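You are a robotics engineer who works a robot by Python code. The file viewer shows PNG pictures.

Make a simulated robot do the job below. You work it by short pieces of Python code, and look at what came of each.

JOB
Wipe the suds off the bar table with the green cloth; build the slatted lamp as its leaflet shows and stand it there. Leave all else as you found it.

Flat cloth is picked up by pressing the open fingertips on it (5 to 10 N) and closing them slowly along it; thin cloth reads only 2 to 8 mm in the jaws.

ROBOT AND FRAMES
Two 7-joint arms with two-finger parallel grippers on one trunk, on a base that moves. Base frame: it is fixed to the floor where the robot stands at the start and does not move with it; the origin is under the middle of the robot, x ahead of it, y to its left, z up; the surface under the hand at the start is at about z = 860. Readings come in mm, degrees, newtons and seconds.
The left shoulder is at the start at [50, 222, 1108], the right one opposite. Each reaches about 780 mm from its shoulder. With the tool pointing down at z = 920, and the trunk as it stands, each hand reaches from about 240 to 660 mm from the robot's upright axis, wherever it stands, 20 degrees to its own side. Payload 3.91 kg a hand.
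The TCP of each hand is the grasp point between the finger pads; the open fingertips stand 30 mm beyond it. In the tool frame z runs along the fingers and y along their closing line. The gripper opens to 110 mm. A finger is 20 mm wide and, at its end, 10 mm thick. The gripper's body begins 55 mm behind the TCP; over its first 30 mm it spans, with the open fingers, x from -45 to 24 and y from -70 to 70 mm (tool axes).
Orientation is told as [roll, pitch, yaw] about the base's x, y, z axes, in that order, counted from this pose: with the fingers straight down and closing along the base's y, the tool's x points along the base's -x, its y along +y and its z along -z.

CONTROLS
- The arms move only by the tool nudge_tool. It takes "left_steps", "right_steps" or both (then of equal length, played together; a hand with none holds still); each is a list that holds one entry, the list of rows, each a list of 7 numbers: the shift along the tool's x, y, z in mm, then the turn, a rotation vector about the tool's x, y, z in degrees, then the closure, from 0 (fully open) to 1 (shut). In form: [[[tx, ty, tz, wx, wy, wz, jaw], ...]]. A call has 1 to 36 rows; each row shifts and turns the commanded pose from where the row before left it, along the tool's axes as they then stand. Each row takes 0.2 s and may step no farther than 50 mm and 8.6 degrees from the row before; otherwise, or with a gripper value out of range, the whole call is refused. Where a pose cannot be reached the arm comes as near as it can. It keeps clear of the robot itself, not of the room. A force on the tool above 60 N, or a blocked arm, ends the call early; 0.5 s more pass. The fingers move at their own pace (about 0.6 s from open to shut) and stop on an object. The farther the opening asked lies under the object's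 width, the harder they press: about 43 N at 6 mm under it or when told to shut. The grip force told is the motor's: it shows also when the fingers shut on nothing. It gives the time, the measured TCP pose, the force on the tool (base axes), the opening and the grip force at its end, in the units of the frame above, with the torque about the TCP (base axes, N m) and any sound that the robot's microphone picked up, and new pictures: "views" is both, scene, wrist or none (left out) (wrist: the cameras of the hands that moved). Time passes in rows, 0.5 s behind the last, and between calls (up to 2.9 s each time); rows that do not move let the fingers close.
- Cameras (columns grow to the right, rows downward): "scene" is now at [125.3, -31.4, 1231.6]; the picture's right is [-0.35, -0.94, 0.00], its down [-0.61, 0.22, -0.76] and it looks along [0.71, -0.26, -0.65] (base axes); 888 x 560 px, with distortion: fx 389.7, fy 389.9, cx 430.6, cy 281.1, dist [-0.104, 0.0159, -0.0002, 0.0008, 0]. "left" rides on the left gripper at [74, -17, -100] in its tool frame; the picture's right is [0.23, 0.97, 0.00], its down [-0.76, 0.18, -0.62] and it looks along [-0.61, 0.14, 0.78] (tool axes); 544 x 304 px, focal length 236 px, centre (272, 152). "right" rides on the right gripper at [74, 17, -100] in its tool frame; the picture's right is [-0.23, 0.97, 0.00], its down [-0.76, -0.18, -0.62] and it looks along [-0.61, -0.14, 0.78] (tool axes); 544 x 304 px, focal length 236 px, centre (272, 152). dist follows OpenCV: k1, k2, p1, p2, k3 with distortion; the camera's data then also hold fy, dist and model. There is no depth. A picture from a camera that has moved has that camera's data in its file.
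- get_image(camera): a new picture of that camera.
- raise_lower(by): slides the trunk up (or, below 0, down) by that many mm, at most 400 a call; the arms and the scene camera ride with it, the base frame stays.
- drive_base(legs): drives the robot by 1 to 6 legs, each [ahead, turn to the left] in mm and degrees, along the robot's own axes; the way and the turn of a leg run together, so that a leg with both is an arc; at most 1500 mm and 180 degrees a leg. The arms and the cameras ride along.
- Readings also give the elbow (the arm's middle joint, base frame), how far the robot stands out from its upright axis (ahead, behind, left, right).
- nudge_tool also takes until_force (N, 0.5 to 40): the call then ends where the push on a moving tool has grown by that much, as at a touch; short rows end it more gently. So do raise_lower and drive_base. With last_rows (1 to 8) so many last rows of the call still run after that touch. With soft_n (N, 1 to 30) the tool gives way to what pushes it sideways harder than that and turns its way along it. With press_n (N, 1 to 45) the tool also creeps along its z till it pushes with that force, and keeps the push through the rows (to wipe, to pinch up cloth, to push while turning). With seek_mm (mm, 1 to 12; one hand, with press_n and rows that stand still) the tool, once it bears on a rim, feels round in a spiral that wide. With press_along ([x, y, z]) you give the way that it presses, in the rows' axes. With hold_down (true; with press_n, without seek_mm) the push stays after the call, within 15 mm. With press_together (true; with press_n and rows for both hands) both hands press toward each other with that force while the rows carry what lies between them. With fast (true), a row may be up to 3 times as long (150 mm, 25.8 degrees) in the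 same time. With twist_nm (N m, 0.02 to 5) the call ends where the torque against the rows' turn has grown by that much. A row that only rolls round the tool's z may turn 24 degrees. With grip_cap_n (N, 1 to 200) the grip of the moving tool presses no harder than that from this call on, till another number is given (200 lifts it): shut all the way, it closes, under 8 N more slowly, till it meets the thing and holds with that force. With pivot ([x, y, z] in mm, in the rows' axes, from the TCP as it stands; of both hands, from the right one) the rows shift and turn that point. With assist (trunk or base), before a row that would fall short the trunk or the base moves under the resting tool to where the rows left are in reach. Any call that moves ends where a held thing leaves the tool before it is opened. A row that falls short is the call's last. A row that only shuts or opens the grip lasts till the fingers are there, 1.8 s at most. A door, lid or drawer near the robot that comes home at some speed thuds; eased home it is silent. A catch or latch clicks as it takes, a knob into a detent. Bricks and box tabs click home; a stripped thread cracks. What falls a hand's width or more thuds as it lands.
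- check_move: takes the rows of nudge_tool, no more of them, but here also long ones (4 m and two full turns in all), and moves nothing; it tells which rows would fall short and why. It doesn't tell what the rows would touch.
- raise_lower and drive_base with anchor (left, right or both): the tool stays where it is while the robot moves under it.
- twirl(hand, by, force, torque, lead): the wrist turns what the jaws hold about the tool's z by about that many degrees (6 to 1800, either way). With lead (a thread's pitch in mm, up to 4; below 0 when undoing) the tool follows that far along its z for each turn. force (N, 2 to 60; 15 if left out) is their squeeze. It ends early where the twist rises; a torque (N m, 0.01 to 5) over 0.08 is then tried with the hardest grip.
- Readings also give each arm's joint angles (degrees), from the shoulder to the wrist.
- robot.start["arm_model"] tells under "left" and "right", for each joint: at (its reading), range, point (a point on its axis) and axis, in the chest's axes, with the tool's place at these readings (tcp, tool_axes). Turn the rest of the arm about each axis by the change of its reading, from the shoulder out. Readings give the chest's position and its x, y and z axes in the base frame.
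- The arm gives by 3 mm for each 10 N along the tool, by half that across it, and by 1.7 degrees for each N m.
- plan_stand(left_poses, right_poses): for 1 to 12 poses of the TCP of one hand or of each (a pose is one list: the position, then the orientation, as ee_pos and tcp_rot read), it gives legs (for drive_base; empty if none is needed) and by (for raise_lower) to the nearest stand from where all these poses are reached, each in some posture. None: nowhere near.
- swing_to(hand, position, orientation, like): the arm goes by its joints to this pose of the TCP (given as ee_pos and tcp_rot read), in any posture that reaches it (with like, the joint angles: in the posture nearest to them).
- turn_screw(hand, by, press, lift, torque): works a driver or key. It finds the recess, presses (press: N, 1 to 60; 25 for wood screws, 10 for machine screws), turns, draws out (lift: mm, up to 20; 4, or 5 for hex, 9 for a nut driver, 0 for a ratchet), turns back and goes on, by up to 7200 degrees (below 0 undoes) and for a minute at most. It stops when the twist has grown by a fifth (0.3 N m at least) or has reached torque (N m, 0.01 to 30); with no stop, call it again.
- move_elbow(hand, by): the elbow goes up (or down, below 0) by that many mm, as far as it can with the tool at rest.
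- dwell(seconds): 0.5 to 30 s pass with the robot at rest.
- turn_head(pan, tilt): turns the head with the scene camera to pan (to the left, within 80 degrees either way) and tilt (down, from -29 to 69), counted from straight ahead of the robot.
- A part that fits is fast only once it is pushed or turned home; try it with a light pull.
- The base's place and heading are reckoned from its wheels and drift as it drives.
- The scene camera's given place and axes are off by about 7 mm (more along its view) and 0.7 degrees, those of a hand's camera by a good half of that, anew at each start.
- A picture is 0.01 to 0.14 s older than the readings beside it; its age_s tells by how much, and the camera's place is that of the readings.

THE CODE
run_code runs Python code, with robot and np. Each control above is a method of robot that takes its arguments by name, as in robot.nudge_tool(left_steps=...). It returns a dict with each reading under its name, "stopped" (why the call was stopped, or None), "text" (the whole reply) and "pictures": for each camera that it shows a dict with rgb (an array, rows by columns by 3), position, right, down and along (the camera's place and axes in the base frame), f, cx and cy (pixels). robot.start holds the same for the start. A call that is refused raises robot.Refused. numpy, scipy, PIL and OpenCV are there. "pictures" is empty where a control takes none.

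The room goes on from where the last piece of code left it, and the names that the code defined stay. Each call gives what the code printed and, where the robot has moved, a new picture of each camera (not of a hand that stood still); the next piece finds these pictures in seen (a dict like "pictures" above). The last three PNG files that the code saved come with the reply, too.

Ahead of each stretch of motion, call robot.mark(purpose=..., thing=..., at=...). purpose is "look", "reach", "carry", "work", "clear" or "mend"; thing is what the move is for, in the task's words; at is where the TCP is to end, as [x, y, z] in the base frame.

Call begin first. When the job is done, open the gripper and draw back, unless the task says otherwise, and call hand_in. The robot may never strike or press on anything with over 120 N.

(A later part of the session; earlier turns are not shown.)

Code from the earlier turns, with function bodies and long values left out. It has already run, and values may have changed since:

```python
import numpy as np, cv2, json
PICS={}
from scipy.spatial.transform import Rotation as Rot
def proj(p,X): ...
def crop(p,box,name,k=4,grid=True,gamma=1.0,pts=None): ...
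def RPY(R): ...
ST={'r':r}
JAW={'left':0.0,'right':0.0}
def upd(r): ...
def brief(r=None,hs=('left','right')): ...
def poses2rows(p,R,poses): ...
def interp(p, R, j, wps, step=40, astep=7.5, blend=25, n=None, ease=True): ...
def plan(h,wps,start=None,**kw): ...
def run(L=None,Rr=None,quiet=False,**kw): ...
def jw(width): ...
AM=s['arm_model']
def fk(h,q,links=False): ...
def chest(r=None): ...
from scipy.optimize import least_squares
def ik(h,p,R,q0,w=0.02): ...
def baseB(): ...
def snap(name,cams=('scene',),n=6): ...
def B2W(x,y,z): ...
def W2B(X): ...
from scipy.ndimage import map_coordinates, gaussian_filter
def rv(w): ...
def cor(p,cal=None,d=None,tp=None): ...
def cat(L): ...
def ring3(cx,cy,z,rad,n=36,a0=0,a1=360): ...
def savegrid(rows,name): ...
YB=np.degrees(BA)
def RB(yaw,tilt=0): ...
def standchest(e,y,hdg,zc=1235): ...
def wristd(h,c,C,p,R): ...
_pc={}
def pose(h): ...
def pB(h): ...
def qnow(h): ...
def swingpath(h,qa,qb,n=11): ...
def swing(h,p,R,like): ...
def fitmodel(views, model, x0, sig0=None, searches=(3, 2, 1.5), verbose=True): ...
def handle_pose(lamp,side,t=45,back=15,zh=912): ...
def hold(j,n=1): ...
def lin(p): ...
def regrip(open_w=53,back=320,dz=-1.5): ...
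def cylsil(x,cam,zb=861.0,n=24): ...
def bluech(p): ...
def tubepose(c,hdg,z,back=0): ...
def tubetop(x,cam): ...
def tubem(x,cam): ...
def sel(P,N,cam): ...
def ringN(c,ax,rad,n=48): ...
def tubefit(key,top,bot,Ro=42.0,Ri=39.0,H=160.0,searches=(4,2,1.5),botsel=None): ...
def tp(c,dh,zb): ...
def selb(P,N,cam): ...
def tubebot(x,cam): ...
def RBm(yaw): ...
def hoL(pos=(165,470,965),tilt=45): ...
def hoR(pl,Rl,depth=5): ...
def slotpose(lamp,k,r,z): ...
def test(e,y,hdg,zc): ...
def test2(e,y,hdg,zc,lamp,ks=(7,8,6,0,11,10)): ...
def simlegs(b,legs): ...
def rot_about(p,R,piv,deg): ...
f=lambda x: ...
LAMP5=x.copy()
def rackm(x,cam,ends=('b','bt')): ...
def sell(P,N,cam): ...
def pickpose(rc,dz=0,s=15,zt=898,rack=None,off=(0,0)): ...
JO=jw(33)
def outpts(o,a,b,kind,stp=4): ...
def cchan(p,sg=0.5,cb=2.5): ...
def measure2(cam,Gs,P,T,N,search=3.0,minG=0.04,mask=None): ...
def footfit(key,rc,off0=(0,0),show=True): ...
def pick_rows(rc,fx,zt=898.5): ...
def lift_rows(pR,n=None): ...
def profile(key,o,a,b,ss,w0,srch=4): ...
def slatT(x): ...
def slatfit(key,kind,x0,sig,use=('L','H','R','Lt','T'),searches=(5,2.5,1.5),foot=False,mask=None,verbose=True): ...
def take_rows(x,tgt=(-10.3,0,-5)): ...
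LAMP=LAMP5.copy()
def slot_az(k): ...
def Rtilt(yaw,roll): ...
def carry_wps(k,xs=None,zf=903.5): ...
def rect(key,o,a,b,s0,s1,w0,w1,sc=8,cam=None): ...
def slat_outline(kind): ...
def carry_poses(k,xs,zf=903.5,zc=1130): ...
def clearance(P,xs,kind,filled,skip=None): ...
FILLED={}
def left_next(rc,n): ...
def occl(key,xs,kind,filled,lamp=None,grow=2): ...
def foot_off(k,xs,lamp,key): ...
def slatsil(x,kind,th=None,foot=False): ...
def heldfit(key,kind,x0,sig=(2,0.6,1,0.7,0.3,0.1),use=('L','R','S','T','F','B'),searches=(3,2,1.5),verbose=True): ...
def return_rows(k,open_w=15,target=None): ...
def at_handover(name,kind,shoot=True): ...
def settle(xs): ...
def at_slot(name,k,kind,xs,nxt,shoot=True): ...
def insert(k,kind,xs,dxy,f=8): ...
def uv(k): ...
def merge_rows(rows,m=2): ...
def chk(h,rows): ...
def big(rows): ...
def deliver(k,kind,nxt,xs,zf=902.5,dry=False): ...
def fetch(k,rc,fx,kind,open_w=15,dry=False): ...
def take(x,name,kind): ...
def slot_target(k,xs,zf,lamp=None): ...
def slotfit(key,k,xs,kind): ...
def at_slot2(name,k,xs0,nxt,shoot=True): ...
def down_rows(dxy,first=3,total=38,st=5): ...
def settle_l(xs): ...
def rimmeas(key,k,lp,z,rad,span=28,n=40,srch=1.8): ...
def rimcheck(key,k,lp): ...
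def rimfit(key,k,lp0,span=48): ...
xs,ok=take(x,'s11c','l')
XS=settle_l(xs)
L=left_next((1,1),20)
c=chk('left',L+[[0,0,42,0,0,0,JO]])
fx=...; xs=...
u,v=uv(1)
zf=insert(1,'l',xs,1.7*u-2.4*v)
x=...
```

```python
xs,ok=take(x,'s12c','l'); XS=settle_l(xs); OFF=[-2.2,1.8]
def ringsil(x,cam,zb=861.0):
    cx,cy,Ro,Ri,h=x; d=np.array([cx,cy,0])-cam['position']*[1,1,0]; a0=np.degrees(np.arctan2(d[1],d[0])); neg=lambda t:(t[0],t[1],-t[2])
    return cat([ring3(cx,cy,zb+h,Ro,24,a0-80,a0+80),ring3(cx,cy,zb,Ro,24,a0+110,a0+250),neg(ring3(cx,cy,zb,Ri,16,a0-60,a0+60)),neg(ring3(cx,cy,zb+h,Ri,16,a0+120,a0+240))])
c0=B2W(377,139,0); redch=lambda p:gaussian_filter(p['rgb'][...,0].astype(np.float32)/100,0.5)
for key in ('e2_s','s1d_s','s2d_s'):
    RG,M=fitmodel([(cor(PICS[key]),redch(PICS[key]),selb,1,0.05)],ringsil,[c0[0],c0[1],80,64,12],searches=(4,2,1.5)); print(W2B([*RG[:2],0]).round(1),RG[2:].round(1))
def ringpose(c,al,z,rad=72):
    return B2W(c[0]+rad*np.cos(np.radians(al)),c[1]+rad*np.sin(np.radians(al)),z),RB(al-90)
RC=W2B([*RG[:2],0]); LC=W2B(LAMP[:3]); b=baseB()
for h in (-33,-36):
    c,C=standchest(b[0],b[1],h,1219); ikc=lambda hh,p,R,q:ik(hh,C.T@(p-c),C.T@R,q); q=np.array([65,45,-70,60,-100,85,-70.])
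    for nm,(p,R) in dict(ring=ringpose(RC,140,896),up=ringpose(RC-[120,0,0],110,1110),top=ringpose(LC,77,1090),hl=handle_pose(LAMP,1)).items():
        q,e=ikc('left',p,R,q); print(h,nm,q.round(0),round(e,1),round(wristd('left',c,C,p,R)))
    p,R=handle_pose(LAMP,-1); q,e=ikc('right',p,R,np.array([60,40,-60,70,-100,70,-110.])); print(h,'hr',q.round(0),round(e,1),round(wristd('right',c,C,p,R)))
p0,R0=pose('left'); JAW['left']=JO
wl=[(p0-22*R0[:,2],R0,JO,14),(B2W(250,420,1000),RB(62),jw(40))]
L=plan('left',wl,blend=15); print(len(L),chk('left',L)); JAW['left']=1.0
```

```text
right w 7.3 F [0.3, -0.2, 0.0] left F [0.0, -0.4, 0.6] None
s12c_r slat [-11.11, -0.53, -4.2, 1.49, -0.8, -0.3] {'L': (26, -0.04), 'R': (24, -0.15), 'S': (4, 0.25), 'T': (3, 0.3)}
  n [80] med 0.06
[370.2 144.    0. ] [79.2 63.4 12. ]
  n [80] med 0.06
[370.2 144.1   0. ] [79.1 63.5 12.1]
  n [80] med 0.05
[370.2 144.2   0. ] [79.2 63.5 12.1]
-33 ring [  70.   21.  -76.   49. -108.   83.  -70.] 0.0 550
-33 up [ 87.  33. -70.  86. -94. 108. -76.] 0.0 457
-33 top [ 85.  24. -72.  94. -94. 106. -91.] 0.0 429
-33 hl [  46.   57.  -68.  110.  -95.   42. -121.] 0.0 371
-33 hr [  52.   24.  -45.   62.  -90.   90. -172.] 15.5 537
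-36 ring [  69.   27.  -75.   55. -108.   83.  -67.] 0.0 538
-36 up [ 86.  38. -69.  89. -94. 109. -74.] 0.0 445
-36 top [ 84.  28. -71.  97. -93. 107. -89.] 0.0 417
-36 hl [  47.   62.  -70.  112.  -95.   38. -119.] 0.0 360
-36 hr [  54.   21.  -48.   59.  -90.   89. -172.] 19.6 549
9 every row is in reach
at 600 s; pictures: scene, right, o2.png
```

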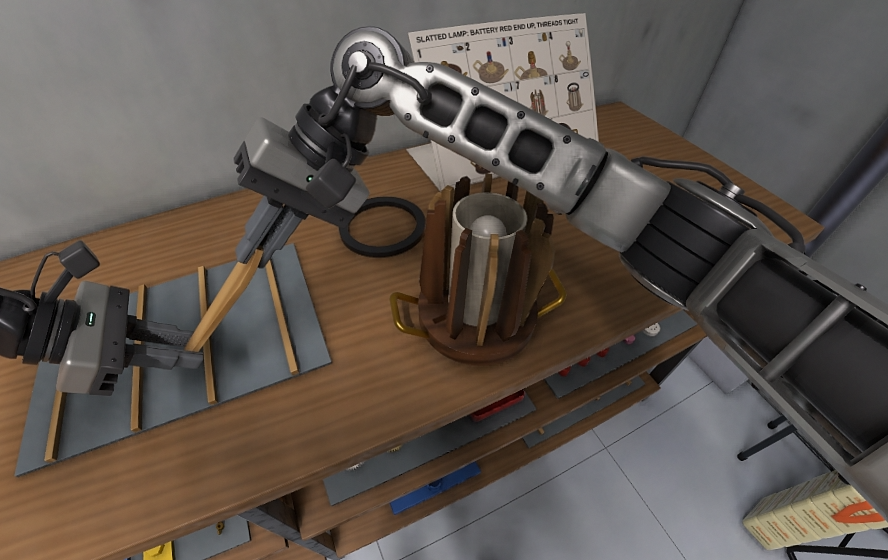

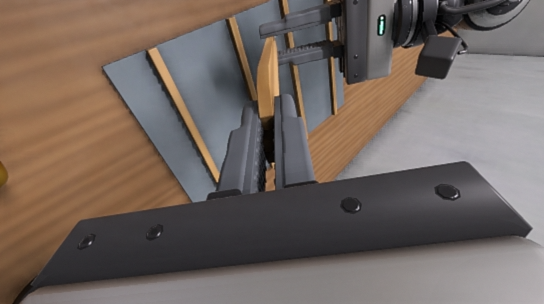

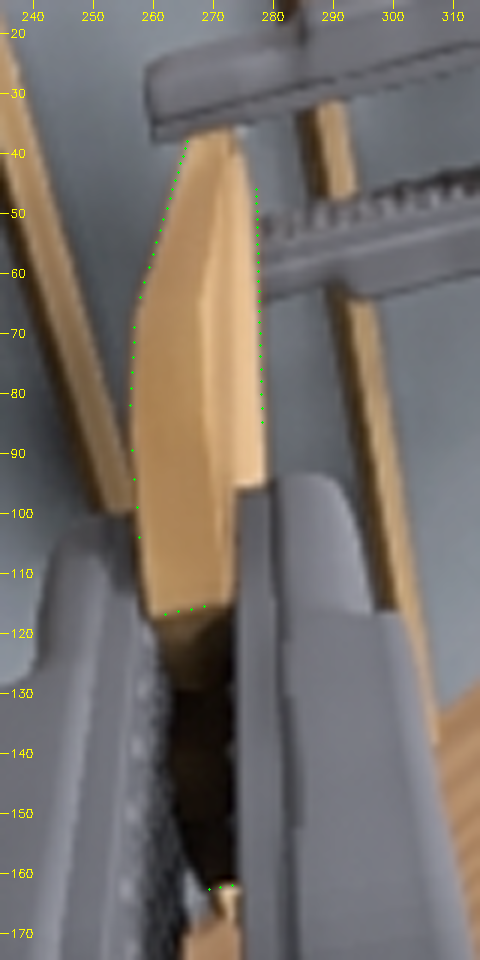

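```python
_ln=left_next
def left_next(rc,n):
    p0,R0=pose('left'); JAW['left']=JO
    return plan('left',[(p0-22*R0[:,2],R0,JO,14),(B2W(255,430,1000),RB(62),jw(40))],blend=15,n=14)
r=deliver(3,'l',None,XS,902.5); left_next=_ln
if r: xs,d,fx,lp=at_slot2('s12d',3,XS,None); l3=rimfit('s12d_r',3,lp); print(foot_off(3,xs,l3,'s12d_r')[3:])
```

```text
31 right hand would fall short: row 5, 6, 7 (row 5: joint 2, 6 at its end (1 is at the shoulder); short by 3.0 mm and 4.0 degrees; another posture of the arm reaches the last pose; with assist the robot looks for a place from which the rows are in reach) | every row is in reach | clear [7.  7.3] [20.1 26. ]
at 600 s; pictures: scene
```

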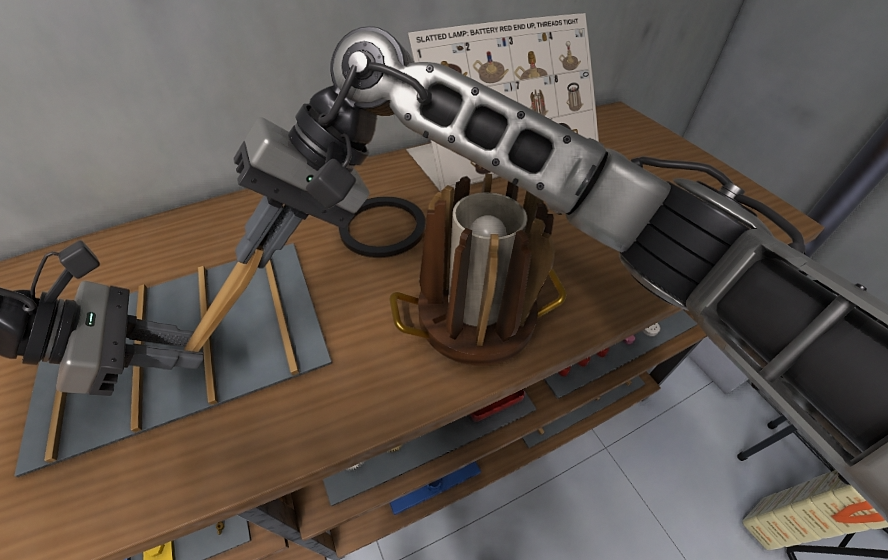

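```python
print(carry_wps(3),XS)
P,st=carry_poses(3,XS,902.5)
for p,R,_ in P: print(W2B(p).round(0),RPY(rv([0,0,-YB])@R).round(0))
```

```text
([(np.float64(113.03862082677117), np.float64(215.82449472484427))], np.float64(-88.0163607416423), np.float64(91.98363925835764)) [-10.7  -0.6  -4.2   0.   -0.2  -0.2]
[ 145.  332. 1080.] [ 49.  14. -34.]
[ 145.  326. 1084.] [ 43.  15. -31.]
[ 144.  320. 1088.] [ 36.  16. -28.]
[ 144.  313. 1092.] [ 29.  17. -26.]
[ 143.  307. 1096.] [ 22.  18. -24.]
[ 142.  301. 1100.] [ 15.  19. -23.]
[ 142.  294. 1104.] [  8.  20. -21.]
[ 140.  287. 1108.] [  3.  20. -23.]
[ 137.  279. 1111.] [  3.  17. -30.]
[ 136.  275. 1112.] [  4.  14. -38.]
[ 134.  272. 1113.] [  4.  11. -45.]
[ 133.  268. 1114.] [  5.   9. -51.]
[ 132.  264. 1115.] [  7.   6. -58.]
[ 130.  261. 1116.] [  8.   3. -65.]
[ 129.  257. 1117.] [ 10.   0. -73.]
[ 128.  254. 1118.] [ 12.  -2. -80.]
[ 126.  250. 1120.] [ 14.  -4. -87.]
[ 125.  246. 1121.] [ 16.  -6. -94.]
[ 123.  243. 1122.] [  19.   -8. -101.]
[ 122.  239. 1123.] [  22.  -10. -109.]
[ 121.  236. 1124.] [  25.  -11. -116.]
[ 119.  232. 1125.] [  28.  -12. -124.]
[ 118.  228. 1126.] [  31.  -13. -132.]
[ 117.  225. 1127.] [  35.  -14. -140.]
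[ 116.  221. 1128.] [  38.  -14. -148.]
[ 115.  217. 1128.] [  42.  -14. -155.]
[ 114.  211. 1128.] [  43.  -14. -163.]
[ 114.  187. 1124.] [  43.  -14. -164.]
[ 114.  167. 1116.] [  43.  -14. -164.]
[ 114.  156. 1106.] [  43.  -14. -164.]
[ 114.  149. 1098.] [  43.  -14. -164.]
at 600 s; pictures: none, as the robot has not moved
```

```python
R0=np.diag([-1.,1.,-1.]); _pc.clear()
print(pB('left'),pB('right'),ST['r']['right_tcp_rot'],ST['r']['left_tcp_rot'],YB)
def left_ring(rc,n):
    p0,Q0=pose('left'); JAW['left']=JO
    return plan('left',[(p0-22*Q0[:,2],Q0,JO,14),(B2W(255,430,1000),RB(62),jw(40))],blend=15,n=14)
left_next=left_ring; deliver(3,'l',None,XS,902.5,dry=True)
```

```text
([161.4, 470.3, 965.8], [-0.14, 44.95, 89.9]) ([160.9, 329.2, 1078.6], [45.2, -0.38, -0.21]) [45.3, -0.4, -19.3] [-0.1, 45.0, 70.8] -19.113639258357622
18 every row is in reach | every row is in reach | clear [7.  7.3] [20.4 48.7]
[[159.0, 308.0, 1093.0], [156.0, 284.0, 1108.0], [153.0, 276.0, 1112.0], [149.0, 270.0, 1114.0], [146.0, 264.0, 1116.0], [142.0, 259.0, 1117.0], [138.0, 253.0, 1119.0], [134.0, 247.0, 1121.0], [130.0, 241.0, 1122.0], [126.0, 236.0, 1124.0], [122.0, 230.0, 1126.0], [119.0, 224.0, 1127.0], [116.0, 218.0, 1128.0], [114.0, 211.0, 1128.0], [114.0, 187.0, 1124.0], [114.0, 168.0, 1116.0], [114.0, 156.0, 1106.0], [114.0, 149.0, 1098.0]]
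at 600 s; pictures: scene
```

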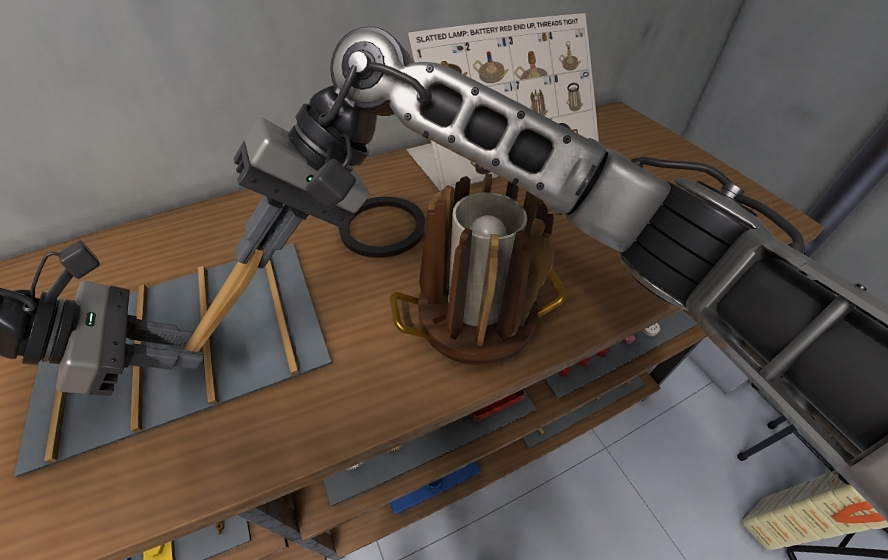

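```python
r=deliver(3,'l',None,XS,902.5)
if r: xs,d,fx,lp=at_slot2('s12d',3,XS,None); l3=rimfit('s12d_r',3,lp); print(foot_off(3,xs,l3,'s12d_r')[3:])
```

```text
18 every row is in reach | every row is in reach | clear [7.  7.3] [20.4 48.7]
t 604.0 stopped None base [277.7, 216.8, -44.0] chest z 1219.3
  left [813.7, 125.1, 999.9] [-0.1, 0.1, 42.7] F [0.3, -0.3, 0.9] M [0.05, 0.02, -0.02] w 40.4 0.1 q [-49.5, 140.5, 23.2, 99.2, -58.9, 52.3, -62.7] el [733.4, 349.5, 1356.0]
  right [588.5, -94.8, 1100.1] [-0.5, -0.2, -107.3] F [-0.5, -0.3, 0.6] M [-0.01, 0.0, 0.01] w 7.3 42.6 q [96.0, 14.8, -84.6, 87.1, -84.2, 97.7, -43.7] el [332.5, -215.1, 1252.0]
  >> left joints allow a turn about the tool's z of: [110.0, -240.0]
  >> right joints allow a turn about the tool's z of: [220.0, -120.0]
  >> stops so far: 2
s12d_r slat [-10.82, -0.84, -4.62, 0.33, -0.33, -0.26] {'L': (23, -0.64), 'R': (24, -0.42), 'S': (4, 0.54), 'T': (3, 0.15), 'F': (6, 0.17), 'B': (7, 0.46)}
slot off [-0.5  0.3] n 6 11 0 res [-0.0, -0.0, 0.0, 0.1, 0.0, -0.1, 0.3, 0.3, 0.2, 0.2, 0.1, 0.0, -0.1, -0.2, -0.2, -0.5, -1.1]
slot-foot r,t,z [ 1.2 -2.5 -9.2] lean [-0.1 -0.2  0.1]
s12d_r rim shift [ 0.3 -0.1] n 84 med 0.18
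(array([ 1.6, -2.6, -9.2]), array([-0.1, -0.2,  0.1]))
at 604 s; pictures: scene, right, left, o.png
```

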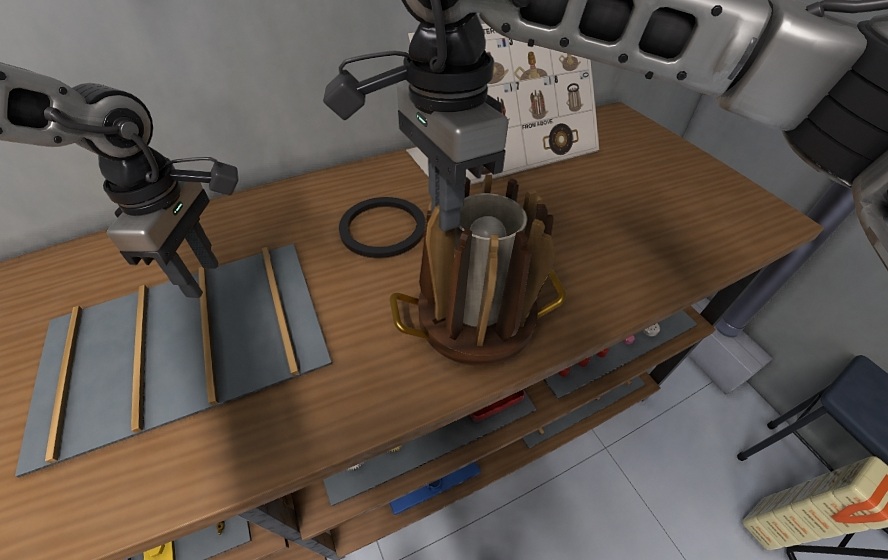

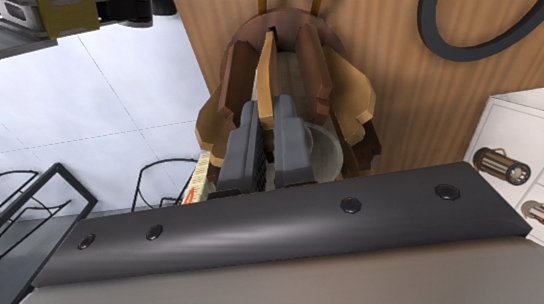

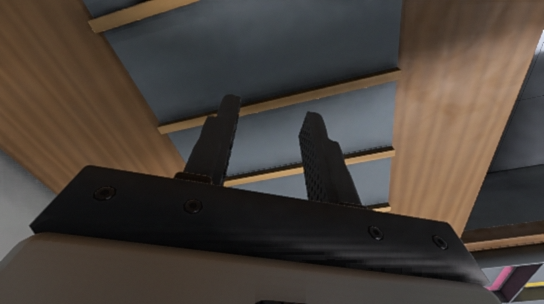

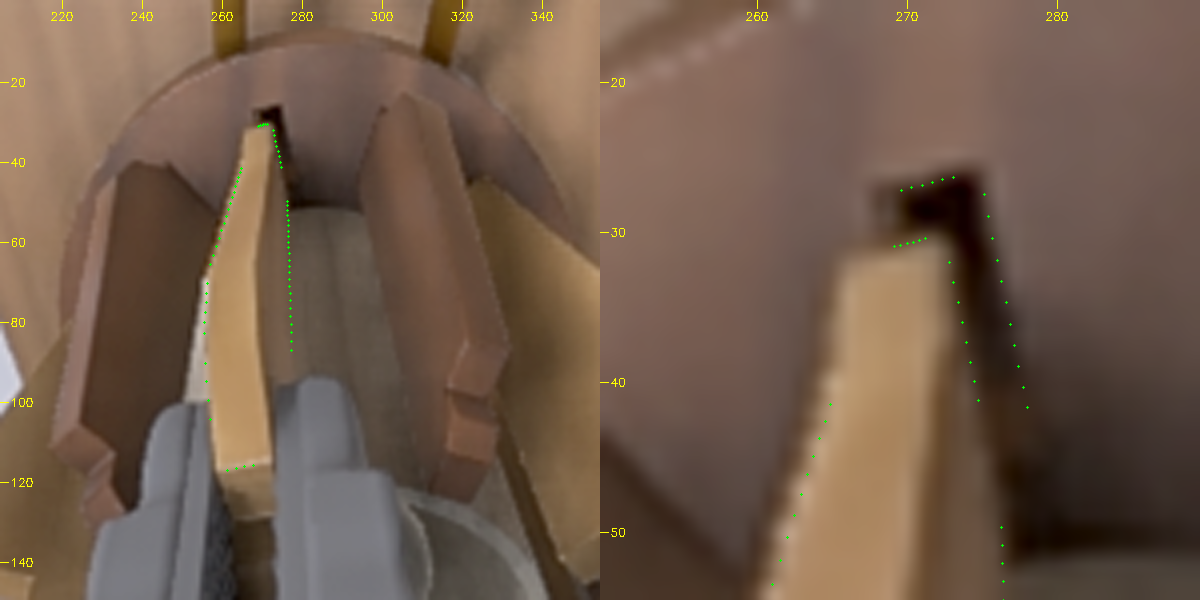

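```python
u,v=uv(3); zf=insert(3,'l',xs,1.4*u-2.5*v)
if zf<874: FILLED[3]='l'
# plan: right hand withdraws to a waiting pose over the right handle
def handleR(lamp,side,t=45,back=15,flip=False):
    p,R=handle_pose(lamp,side,t,back); return p,(R@rv([0,0,180]) if flip else R)
pH,RH=handleR(LAMP,-1,flip=True); print(W2B(pH),RPY(rv([0,0,-YB])@RH))
b_=baseB(); c_,C_=standchest(b_[0],b_[1],-34,1219)
q,e=ik('right',C_.T@(pH-c_),C_.T@RH,np.array([60,40,-60,70,-100,70,10.])); print(q.round(0),e)
q,e=ik('left',C_.T@(ringpose(RC,140,945)[0]-c_),C_.T@ringpose(RC,140,945)[1],np.array([70,21,-76,49,-108,83,-70.])); print(q.round(0),e)
dev,zm,Pp=swingpath('left',qnow('left'),q); print(dev,zm); 
for p,R,pts in Pp: print(W2B(p).round(0),W2B(pts[3]).round(0),R[:,2].round(2))
```

```text
sank 33.6 foot z 871.0 F [0.4, 0.8, 1.8] M [0.09, -0.03, 0.02] stopped in row 10 (right hand): the forc []
[ 88.2 -36.4 922.6] [-45.   0. 167.]
[ 58.  23. -55.  53. -80.  88.  -1.] 0.011712386833256266
[  74.   25.  -75.   56. -107.   89.  -67.] 0.0025258301154279785
286.72696960060296 850.3863997241136
[ 254.  431. 1000.] [ 106.  614. 1358.] [ 0. -0. -1.]
[ 305.  533. 1041.] [  71.  680. 1359.] [ 0.1 -0.  -1. ]
[ 318.  627. 1050.] [  36.  735. 1336.] [ 0.2 -0.1 -1. ]
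[ 308.  691. 1025.] [  10.  773. 1292.] [ 0.1 -0.1 -1. ]
[294. 713. 976.] [  -1.  790. 1236.] [ 0.1 -0.1 -1. ]
[286. 691. 919.] [   5.  783. 1178.] [-0.  -0.2 -1. ]
[288. 631. 873.] [  27.  755. 1129.] [-0.1 -0.2 -1. ]
[296. 547. 850.] [  60.  709. 1098.] [-0.2 -0.2 -0.9]
[308. 456. 856.] [  97.  649. 1090.] [-0.2 -0.2 -1. ]
[320. 369. 889.] [ 128.  582. 1108.] [-0.2 -0.1 -1. ]
[331. 293. 945.] [ 146.  514. 1148.] [ 0. -0. -1.]
at 607 s; pictures: scene, right
```

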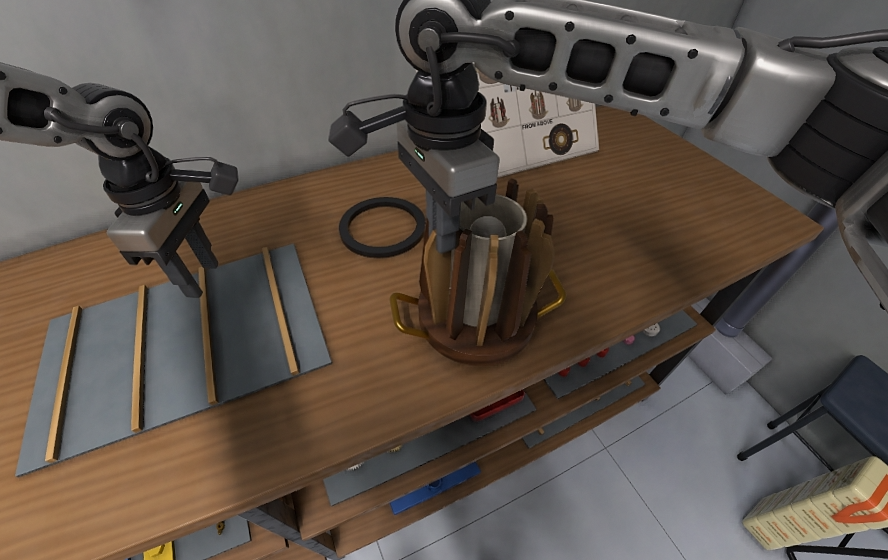

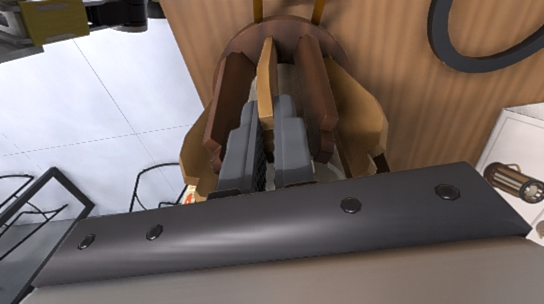

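```python
def ikA(h,c,C,p,R,q0):
    rg=np.array(AM[h]['range']); best=None
    def f(q):
        a,A=fk(h,q); mid=rg.mean(1); half=(rg[:,1]-rg[:,0])/2
        return np.r_[a-C.T@(p-c),np.degrees(Rot.from_matrix(A@(C.T@R).T).as_rotvec())*3,0.3*((q-mid)/half)**6]
    so=least_squares(f,np.clip(q0,rg[:,0]+1,rg[:,1]-1),bounds=(rg[:,0],rg[:,1])); return so.x,np.linalg.norm(so.fun[:6])
qa=qnow('left')
for h_,zc in ((-25,1219),(-8,1219),(-8,1150),(-34,1219)):
    c_,C_=standchest(b_[0],b_[1],h_,zc)
    for nm,(p,R) in dict(hl=handle_pose(LAMP,1),hl_up=(handle_pose(LAMP,1)[0]+[0,0,150],handle_pose(LAMP,1)[1]),ring=ringpose(RC,140,896),top=ringpose(LC,77,1090)).items():
        q,e=ikA('left',c_,C_,p,R,qa); print(h_,zc,nm,q.round(0),round(e,1))
c_,C_=np.array([0,0,1240.]),np.eye(3)
for fw in (380,450,520):
    p,R=handle_pose([fw,0,0,15],1,zh=1051); q,e=ikA('left',c_,C_,p,R,qa); print('bar',fw,q.round(0),round(e,1))
print(np.round(AM['left']['axis'][0],2))
for h_ in (-8,-3):
    c_,C_=standchest(b_[0],b_[1],h_,1219); print(h_,'right to ring',wristd('right',c_,C_,*ringpose(RC,182,896)))
```

```text
-25 1219 hl [ -66.  147.   30.  111. -151.   -8.  -33.] 40.3
-25 1219 hl_up [ -58.  139.   47.  111.  -37.   25. -139.] 0.0
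-25 1219 ring [-66. 147.  38.  94. -71.  30. -58.] 138.9
-25 1219 top [-66. 147.  72. 107. -73.  64. -98.] 72.9
-8 1219 hl [ -66.  147.   42.  115.  -26.    8. -164.] 131.4
-8 1219 hl_up [ -66.  147.   60.  110.  -40.   23. -140.] 60.2
-8 1219 ring [-66. 147.  47. 103. -81.  24. -59.] 241.7
-8 1219 top [ -66.  147.   73.  115.  -76.   46. -106.] 160.0
-8 1150 hl [ -66.  147.   49.  113.  -35.   14. -151.] 93.4
-8 1150 hl_up [ -66.  147.   70.  105.  -43.   33. -133.] 44.3
-8 1150 ring [-66. 147.  53. 101. -78.  30. -61.] 213.5
-8 1150 top [ -66.  147.   82.  112.  -72.   53. -107.] 155.0
-34 1219 hl [ -66.  147.   19.  110. -107.  -15.  -74.] 0.0
-34 1219 hl_up [ -48.  128.   35.  120.  -43.   22. -134.] 0.0
-34 1219 ring [-66. 147.  32.  89. -64.  33. -60.] 88.3
-34 1219 top [-66. 147.  72. 103. -72.  75. -94.] 27.2
bar 380 [ -58.  125.   41.  118.  -35.   34. -160.] 0.0
bar 450 [ -65.  133.   46.  101.  -25.   41. -169.] 0.0
bar 520 [ -66.  144.   45.   84.  -18.   47. -172.] 13.7
[ 0. -1.  0.]
-8 right to ring 577.4352837596487
-3 right to ring 558.1795011998846
at 607 s; pictures: none, as the robot has not moved
```

```python
def ikS(h,c,C,p,R,q0,j1):
    rg=np.array(AM[h]['range'])
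    def f(q):
        a,A=fk(h,q); return np.r_[a-C.T@(p-c),np.degrees(Rot.from_matrix(A@(C.T@R).T).as_rotvec())*3,0.5*(q[0]-j1)]
    so=least_squares(f,np.clip(q0,rg[:,0]+1,rg[:,1]-1),bounds=(rg[:,0],rg[:,1])); return so.x,np.linalg.norm(so.fun[:6])
c_,C_=chest(); res=[]
for e_,y_ in ((255,430),(200,430),(150,450),(150,520),(100,480),(200,520),(280,350),(120,400)):
    for z_ in (980,1030,1080):
        for j1 in (30,45,60,75):
            q,er=ikS('left',c_,C_,B2W(e_,y_,z_),RB(62),np.array([j1,55,-55,100,-100,90,-60.]),j1)
            if er>1 or abs(q[5])>112: continue
            dev,zm,Pp=swingpath('left',qa,q,15); ln=sum(np.linalg.norm(a[0]-b[0]) for a,b in zip(Pp[:-1],Pp[1:]))
            res.append((round(dev),round(min(z_,1000)-zm),round(ln+np.linalg.norm(Pp[-1][0]-ringpose(RC,140,945)[0])),e_,y_,z_,q.round(0).tolist()))
for r_ in sorted([r_ for r_ in res if r_[1]<50],key=lambda t:t[2])[:14]: print(r_)
```

```text
(89, 0, 660, 150, 520, 1030, [30.0, 80.0, -26.0, 128.0, -94.0, 99.0, -51.0])
(92, 0, 668, 200, 520, 1030, [30.0, 66.0, -18.0, 116.0, -103.0, 111.0, -60.0])
(87, 0, 683, 150, 520, 1080, [45.0, 80.0, -30.0, 127.0, -87.0, 106.0, -50.0])
(112, 0, 683, 100, 480, 1030, [30.0, 69.0, -24.0, 138.0, -96.0, 109.0, -37.0])
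(112, 2, 691, 200, 520, 980, [30.0, 72.0, -31.0, 115.0, -104.0, 97.0, -59.0])
(113, 0, 692, 150, 520, 980, [30.0, 82.0, -37.0, 127.0, -100.0, 89.0, -52.0])
(156, 0, 694, 150, 450, 1030, [45.0, 62.0, -37.0, 126.0, -100.0, 110.0, -41.0])
(103, 0, 695, 150, 520, 1030, [45.0, 84.0, -43.0, 128.0, -92.0, 95.0, -51.0])
(105, 0, 697, 200, 520, 1030, [45.0, 75.0, -39.0, 116.0, -96.0, 101.0, -58.0])
(164, 17, 702, 150, 450, 980, [30.0, 56.0, -29.0, 125.0, -112.0, 110.0, -45.0])
(125, 0, 706, 100, 480, 1030, [45.0, 76.0, -41.0, 138.0, -93.0, 100.0, -36.0])
(133, 6, 713, 100, 480, 980, [30.0, 74.0, -37.0, 137.0, -104.0, 96.0, -38.0])
(100, 0, 716, 150, 520, 1080, [60.0, 83.0, -47.0, 127.0, -85.0, 103.0, -50.0])
(166, 0, 717, 150, 450, 1030, [60.0, 68.0, -56.0, 126.0, -95.0, 101.0, -39.0])
at 607 s; pictures: none, as the robot has not moved
```

```python
bx=np.array([*ST['r']['robot x, y, heading'][:2],0])
pW,RW=rot_about(pH-175*RH[:,2],RH,bx,9); print(W2B(pW),RPY(rv([0,0,-YB])@RW))
pr0,Qr0=pose('right'); jo=jw(13); JAW['right']=jo
Pq=[(pr0+[0,0,9],Qr0,jo),(pr0+[0,0,28],Qr0,jo)]+interp(pr0+[0,0,28],Qr0,jo,[(pr0+[0,0,62],Qr0,jo,26),(B2W(125,-25,1125),RB(-155)@rv([15,0,0]),jw(30)),(pW,RW,jw(34))],step=36,astep=7.8,blend=20)
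Rr=hold(jo,2)+poses2rows(pr0,Qr0,Pq); c=chk('right',Rr); print(len(Rr),c)
for p,R,j in Pq[::2]: print(W2B(p).round(0),W2B(p+30*R[:,2]).round(0),round(np.linalg.norm((p+30*R[:,2]-LAMP[:3])[:2])),(rv([0,0,-YB])@R[:,2]).round(2))
```

```text
[ 134.2  -97.3 1046.4] [-45.   0. 176.]
21 every row is in reach
[ 117.  151. 1075.] [ 116.  151. 1045.] 62 [-0.  0. -1.]
[ 117.  151. 1108.] [ 116.  151. 1078.] 62 [-0.  0. -1.]
[ 118.  128. 1128.] [ 117.  129. 1098.] 39 [-0.  0. -1.]
[ 120.   90. 1127.] [ 117.   92. 1097.] 2 [-0.1  0.1 -1. ]
[ 121.   51. 1126.] [ 118.   54. 1097.] 35 [-0.1  0.1 -1. ]
[ 123.   12. 1126.] [ 120.   17. 1096.] 73 [-0.1  0.2 -1. ]
[ 125.  -25. 1121.] [ 122.  -17. 1092.] 107 [-0.1  0.2 -1. ]
[ 128.  -52. 1095.] [ 126.  -39. 1068.] 129 [-0.1  0.4 -0.9]
[ 132.  -78. 1067.] [ 131.  -60. 1043.] 151 [-0.   0.6 -0.8]
[ 134.  -97. 1046.] [ 136.  -76. 1025.] 167 [ 0.1  0.7 -0.7]
at 607 s; pictures: scene
```

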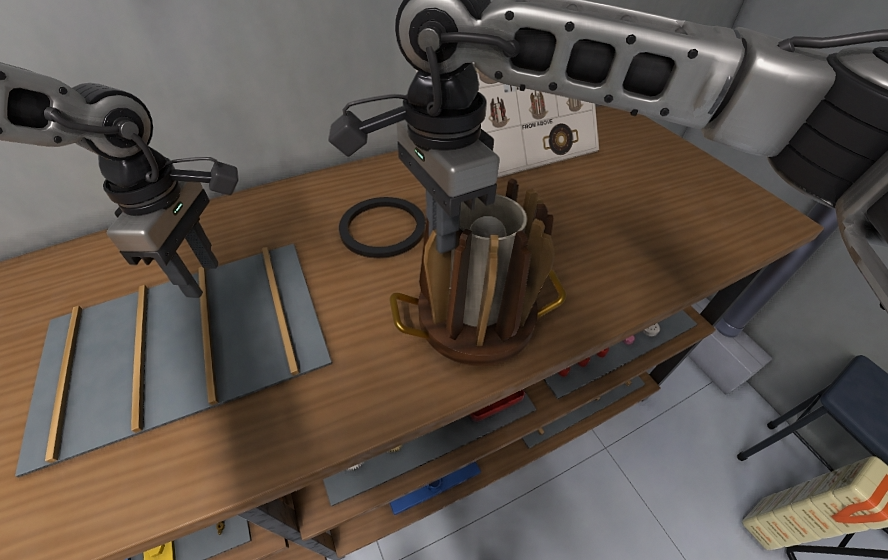

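```python
robot.mark(purpose='clear',thing='light slat',at=[float(v) for v in pW])
r=run(None,Rr); snap('r0',('scene','right'),n=8)
robot.mark(purpose='reach',thing='top ring',at=[float(v) for v in ringpose(RC,140,896)[0]])
r=swing('left',B2W(200,520,1030),RB(62),[45,75,-39,116,-96,101,-58])
crop(PICS['r0_s'],(380,160,590,370),'o',5,gamma=0.7);
```

```text
t 611.6 stopped None base [277.7, 216.8, -44.0] chest z 1219.3
  right [525.4, -336.1, 1047.6] [-44.7, -0.1, 156.7] F [0.0, -0.1, 0.1] M [0.0, -0.03, 0.01] w 36.5 0.2 q [82.8, 26.4, -75.8, 27.6, -60.0, 103.7, -15.2] el [277.3, -247.9, 1190.0]
  >> right joints allow a turn about the tool's z of: [190.0, -150.0]
  >> stops so far: 2
t 615.1 stopped None base [277.7, 216.8, -44.0] chest z 1221.3
  left [791.0, 226.7, 1030.4] [-0.1, 0.2, 43.0] F [0.1, -0.5, -0.3] M [0.02, 0.01, 0.0] w 40.4 0.2 q [41.7, 74.9, -35.5, 116.4, -97.0, 101.1, -57.9] el [718.2, 501.9, 1167.6]
  >> stops so far: 2
at 615 s; pictures: scene, right, left, o.png
```

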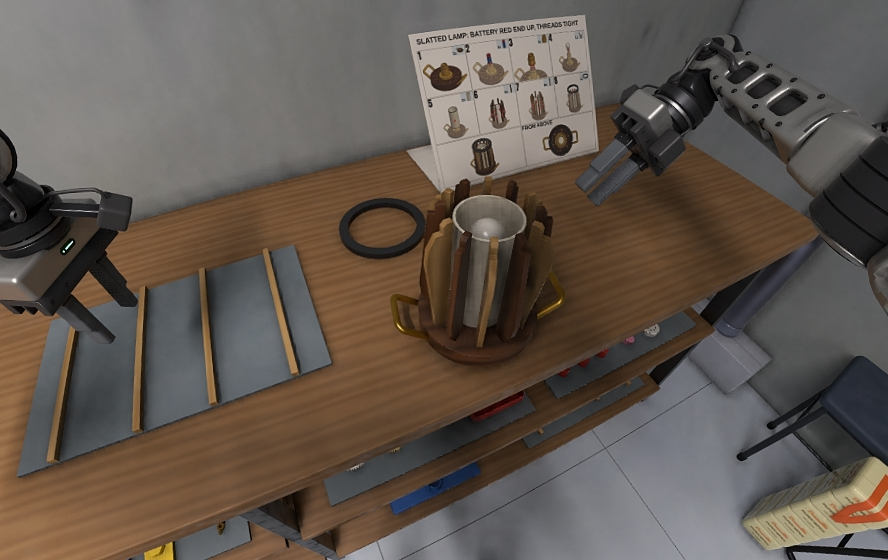

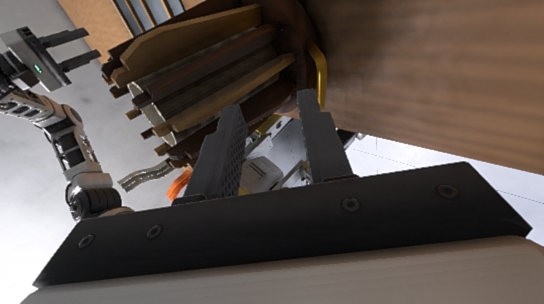

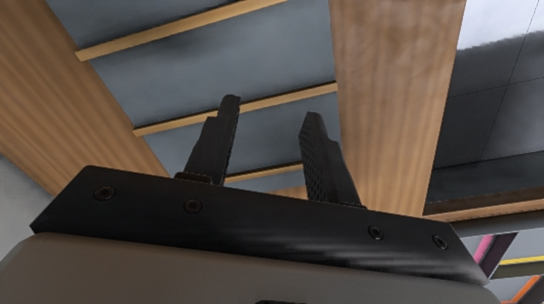

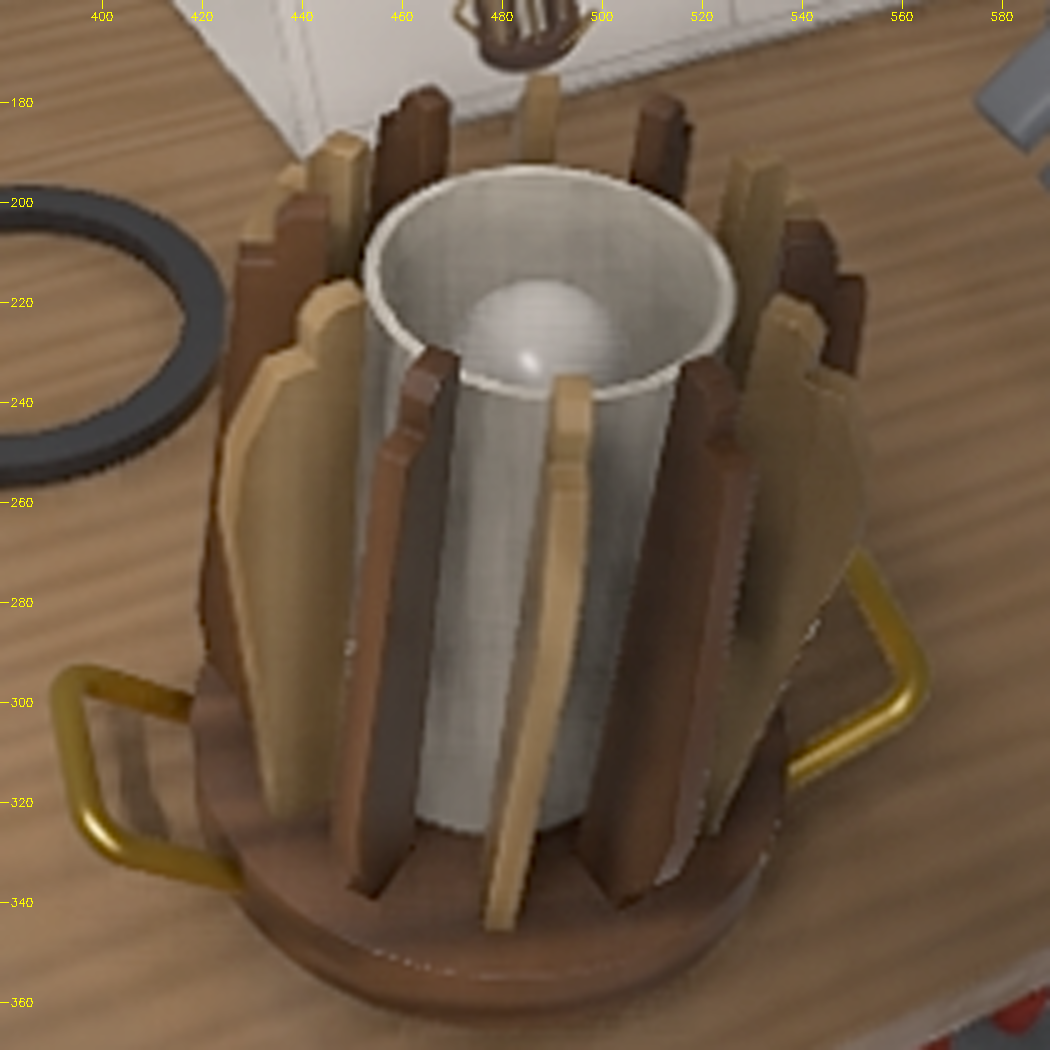

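```python
def slatW(lamp,k,z0=869.5):
    an=np.radians(lamp[3]+30*k); u=np.array([np.cos(an),np.sin(an),0]); return np.array([lamp[0],lamp[1],z0])+50.75*u,np.array([0,0,1.]),u,np.array([-u[1],u[0],0])
def tabpts(lamp,ks=range(12)):
    P=[]
    for k in ks:
        o,a,b,c=slatW(lamp,k); P+=[o+s*a+w*b+t*3.5*c for s,w in ((186,20),(186,12.7),(196,12.7),(200,8.6),(200,0)) for t in (-1,1)]
    return np.array(P)
lsc=LAMP5.copy()
a=crop(PICS['r0_s'],(415,165,565,265),None,10,gamma=0.6,pts=proj(cor(PICS['r0_s']),tabpts(lsc))); savegrid([[a]],'o')
b=crop(PICS['r0_r'],(85,30,205,180),'o2',7,gamma=0.6,pts=proj(cor(PICS['r0_r']),tabpts(LAMP)))
r=upd(robot.drive_base(legs=[[0,-9]])); brief(r); print(baseB()); snap('r1',('scene','left','right'),n=8)
```

```text
t 616.4 stopped None base [281.0, 221.8, -53.1] chest z 1221.3
  left [785.7, 147.2, 1030.2] [-0.2, 0.2, 33.9] F [-1.1, -0.5, -0.4] M [0.02, -0.01, 0.02] w 40.4 0.1 q [41.6, 74.9, -35.5, 116.3, -96.9, 101.0, -57.9] el [753.0, 427.6, 1164.3]
  right [435.2, -366.7, 1047.5] [-44.8, 0.0, 147.9] F [-0.5, -0.8, 0.4] M [0.01, -0.03, -0.01] w 33.7 0.0 q [82.5, 26.6, -75.7, 28.0, -60.0, 103.4, -15.2] el [201.8, -239.0, 1192.0]
  >> stops so far: 2
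[-280.1  347.7  -34. ]
at 616 s; pictures: scene, right, left, o.png, o2.png
```

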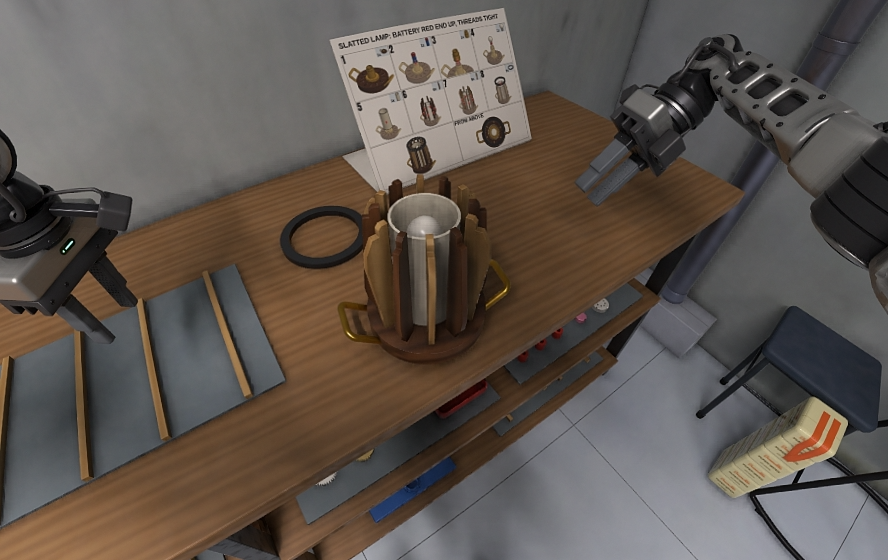

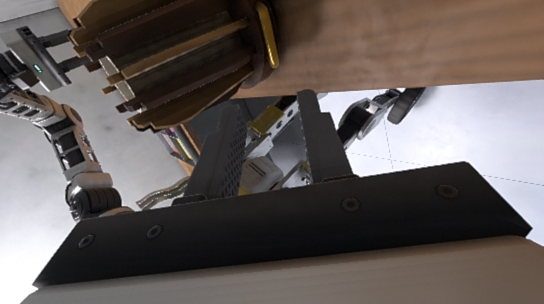

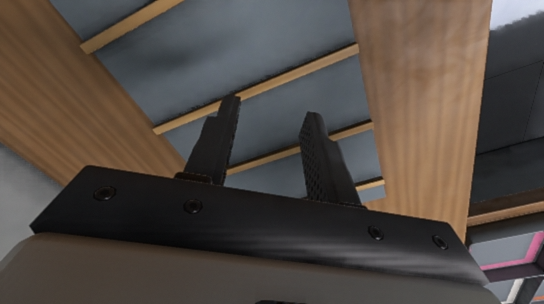

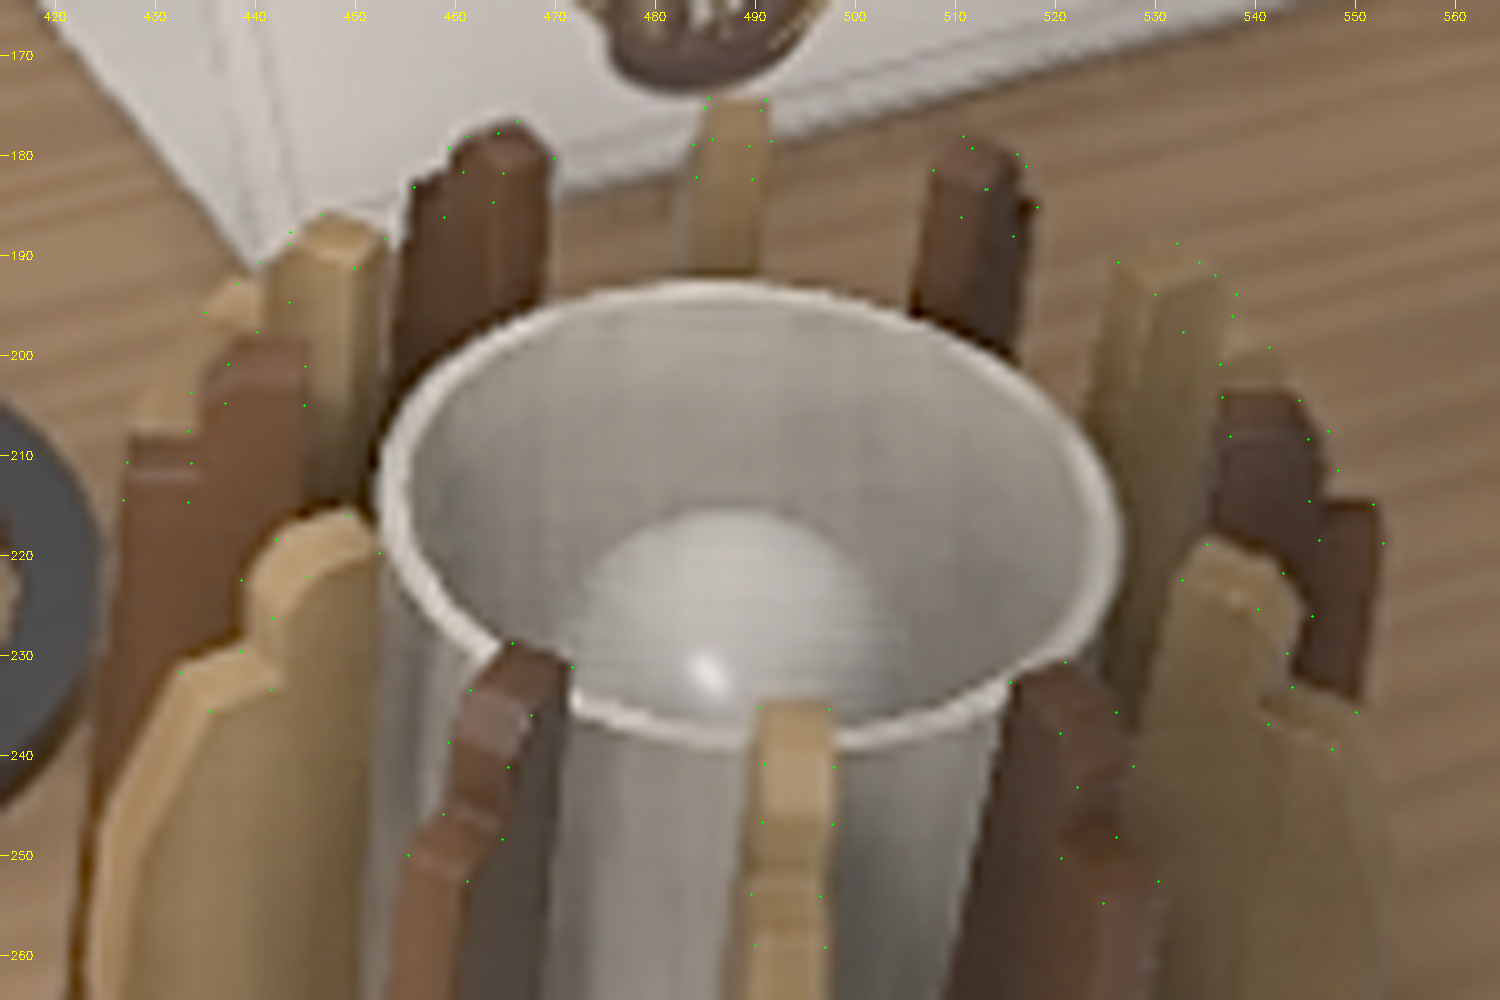

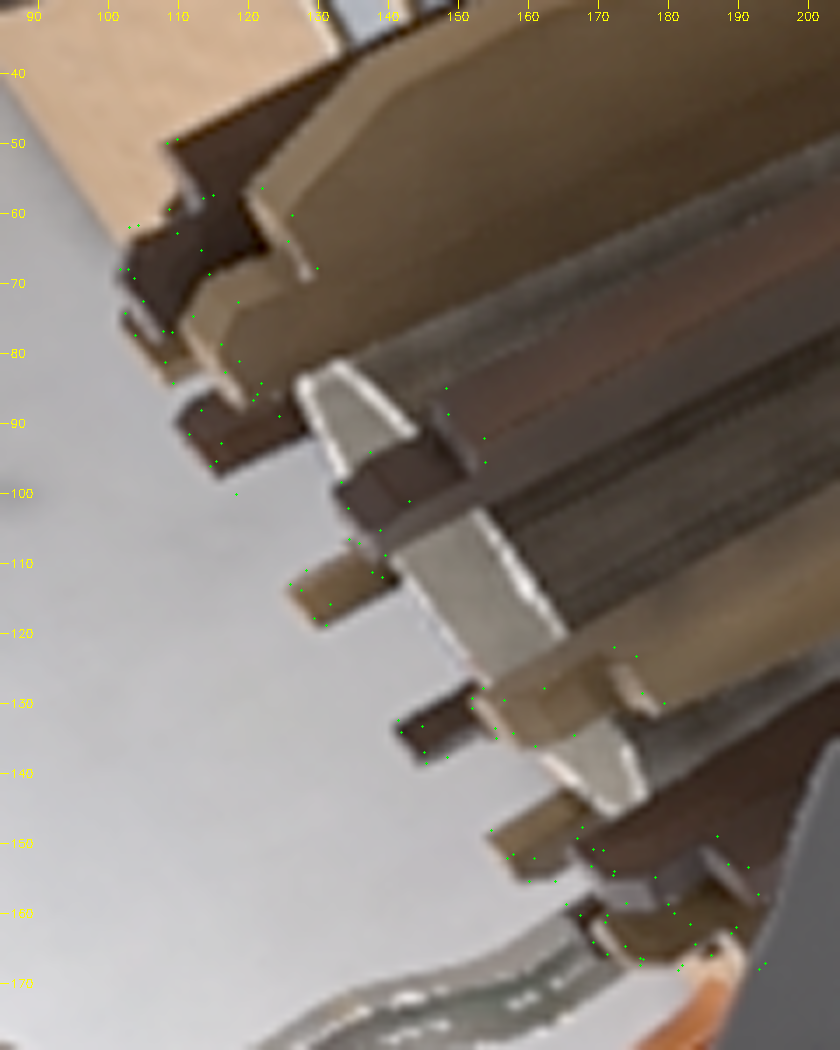

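```python
def lampmodel(x,cam,zt=1055.3):
    cx,cy,ph=x; d=np.array([cx,cy,0])-cam['position']*[1,1,0]; a0=np.degrees(np.arctan2(d[1],d[0]))
    return cat([ring3(cx,cy,861.3,84.7,30,a0+120,a0+240),ring3(cx,cy,895.4,85.6,30,a0+120,a0+240),ring3(cx,cy,zt,42,36,a0-100,a0+100)])
def fit2(key,model,x0,sig,searches=(4,2,1.5),mask=None,minG=0.04):
    p=PICS[key]; cam=cor(p); Gs=cchan(p,cb=1.5); x=np.array(x0,float); x0=x.copy()
    for s in searches:
        m,n,ok,b=measure2(cam,Gs,*model(x,cam),s,minG,mask)
        so=least_squares(lambda y:np.r_[((proj(cam,model(y,cam)[0][ok])-m[ok])*n[ok]).sum(1),0.3*(y-x0)/np.array(sig)],x,loss='soft_l1',f_scale=0.3); x=so.x
    return x,int(ok.sum()),round(float(np.median(np.abs(so.fun))),2)
x0_,n_,md=fit2('r0_s',lampmodel,LAMP5[[0,1,3]],[5,5,0.1]); print(W2B([*x0_[:2],0]),n_,md)
x1_,n_,md=fit2('r1_s',lampmodel,LAMP5[[0,1,3]],[5,5,0.1],searches=(6,3,1.5)); print(W2B([*x1_[:2],0]),n_,md)
cs=cor(PICS['r1_s']); selr=lambda P,N,cam:proj(cam,P)[:,0]<358
RG2,M=fitmodel([(cs,redch(PICS['r1_s']),selr,1,0.05)],ringsil,RG,sig0=[10,10,.1,.1,.1],searches=(5,2,1.5)); print(W2B([*RG2[:2],0]).round(1),RG2[2:].round(1))
LAMP6=LAMP.copy(); LAMP6[:2]+=x1_[:2]-x0_[:2]
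crop(PICS['r1_s'],(270,165,520,375),'o',5,gamma=0.6,pts=proj(cs,np.vstack([tabpts(LAMP6),lampmodel(x1_,cs)[0],ringsil(RG2,cs)[0]])))
RC=W2B([*RG2[:2],0]); p,R=ringpose(RC,140,935)
L=plan('left',[(p+[0,0,35],R,jw(34)),(p,R,jw(32),20)]); print(len(L),chk('left',L+[[0,0,42,0,0,0,0.7]]))
```

```text
[117.7  90.1   0. ] 76 0.16
[117.6  89.4   0. ] 76 0.27
  n [72] med 0.05
[369.9 143.6   0. ] [79.2 63.5 12.1]
10 every row is in reach
at 616 s; pictures: scene, o.png
```

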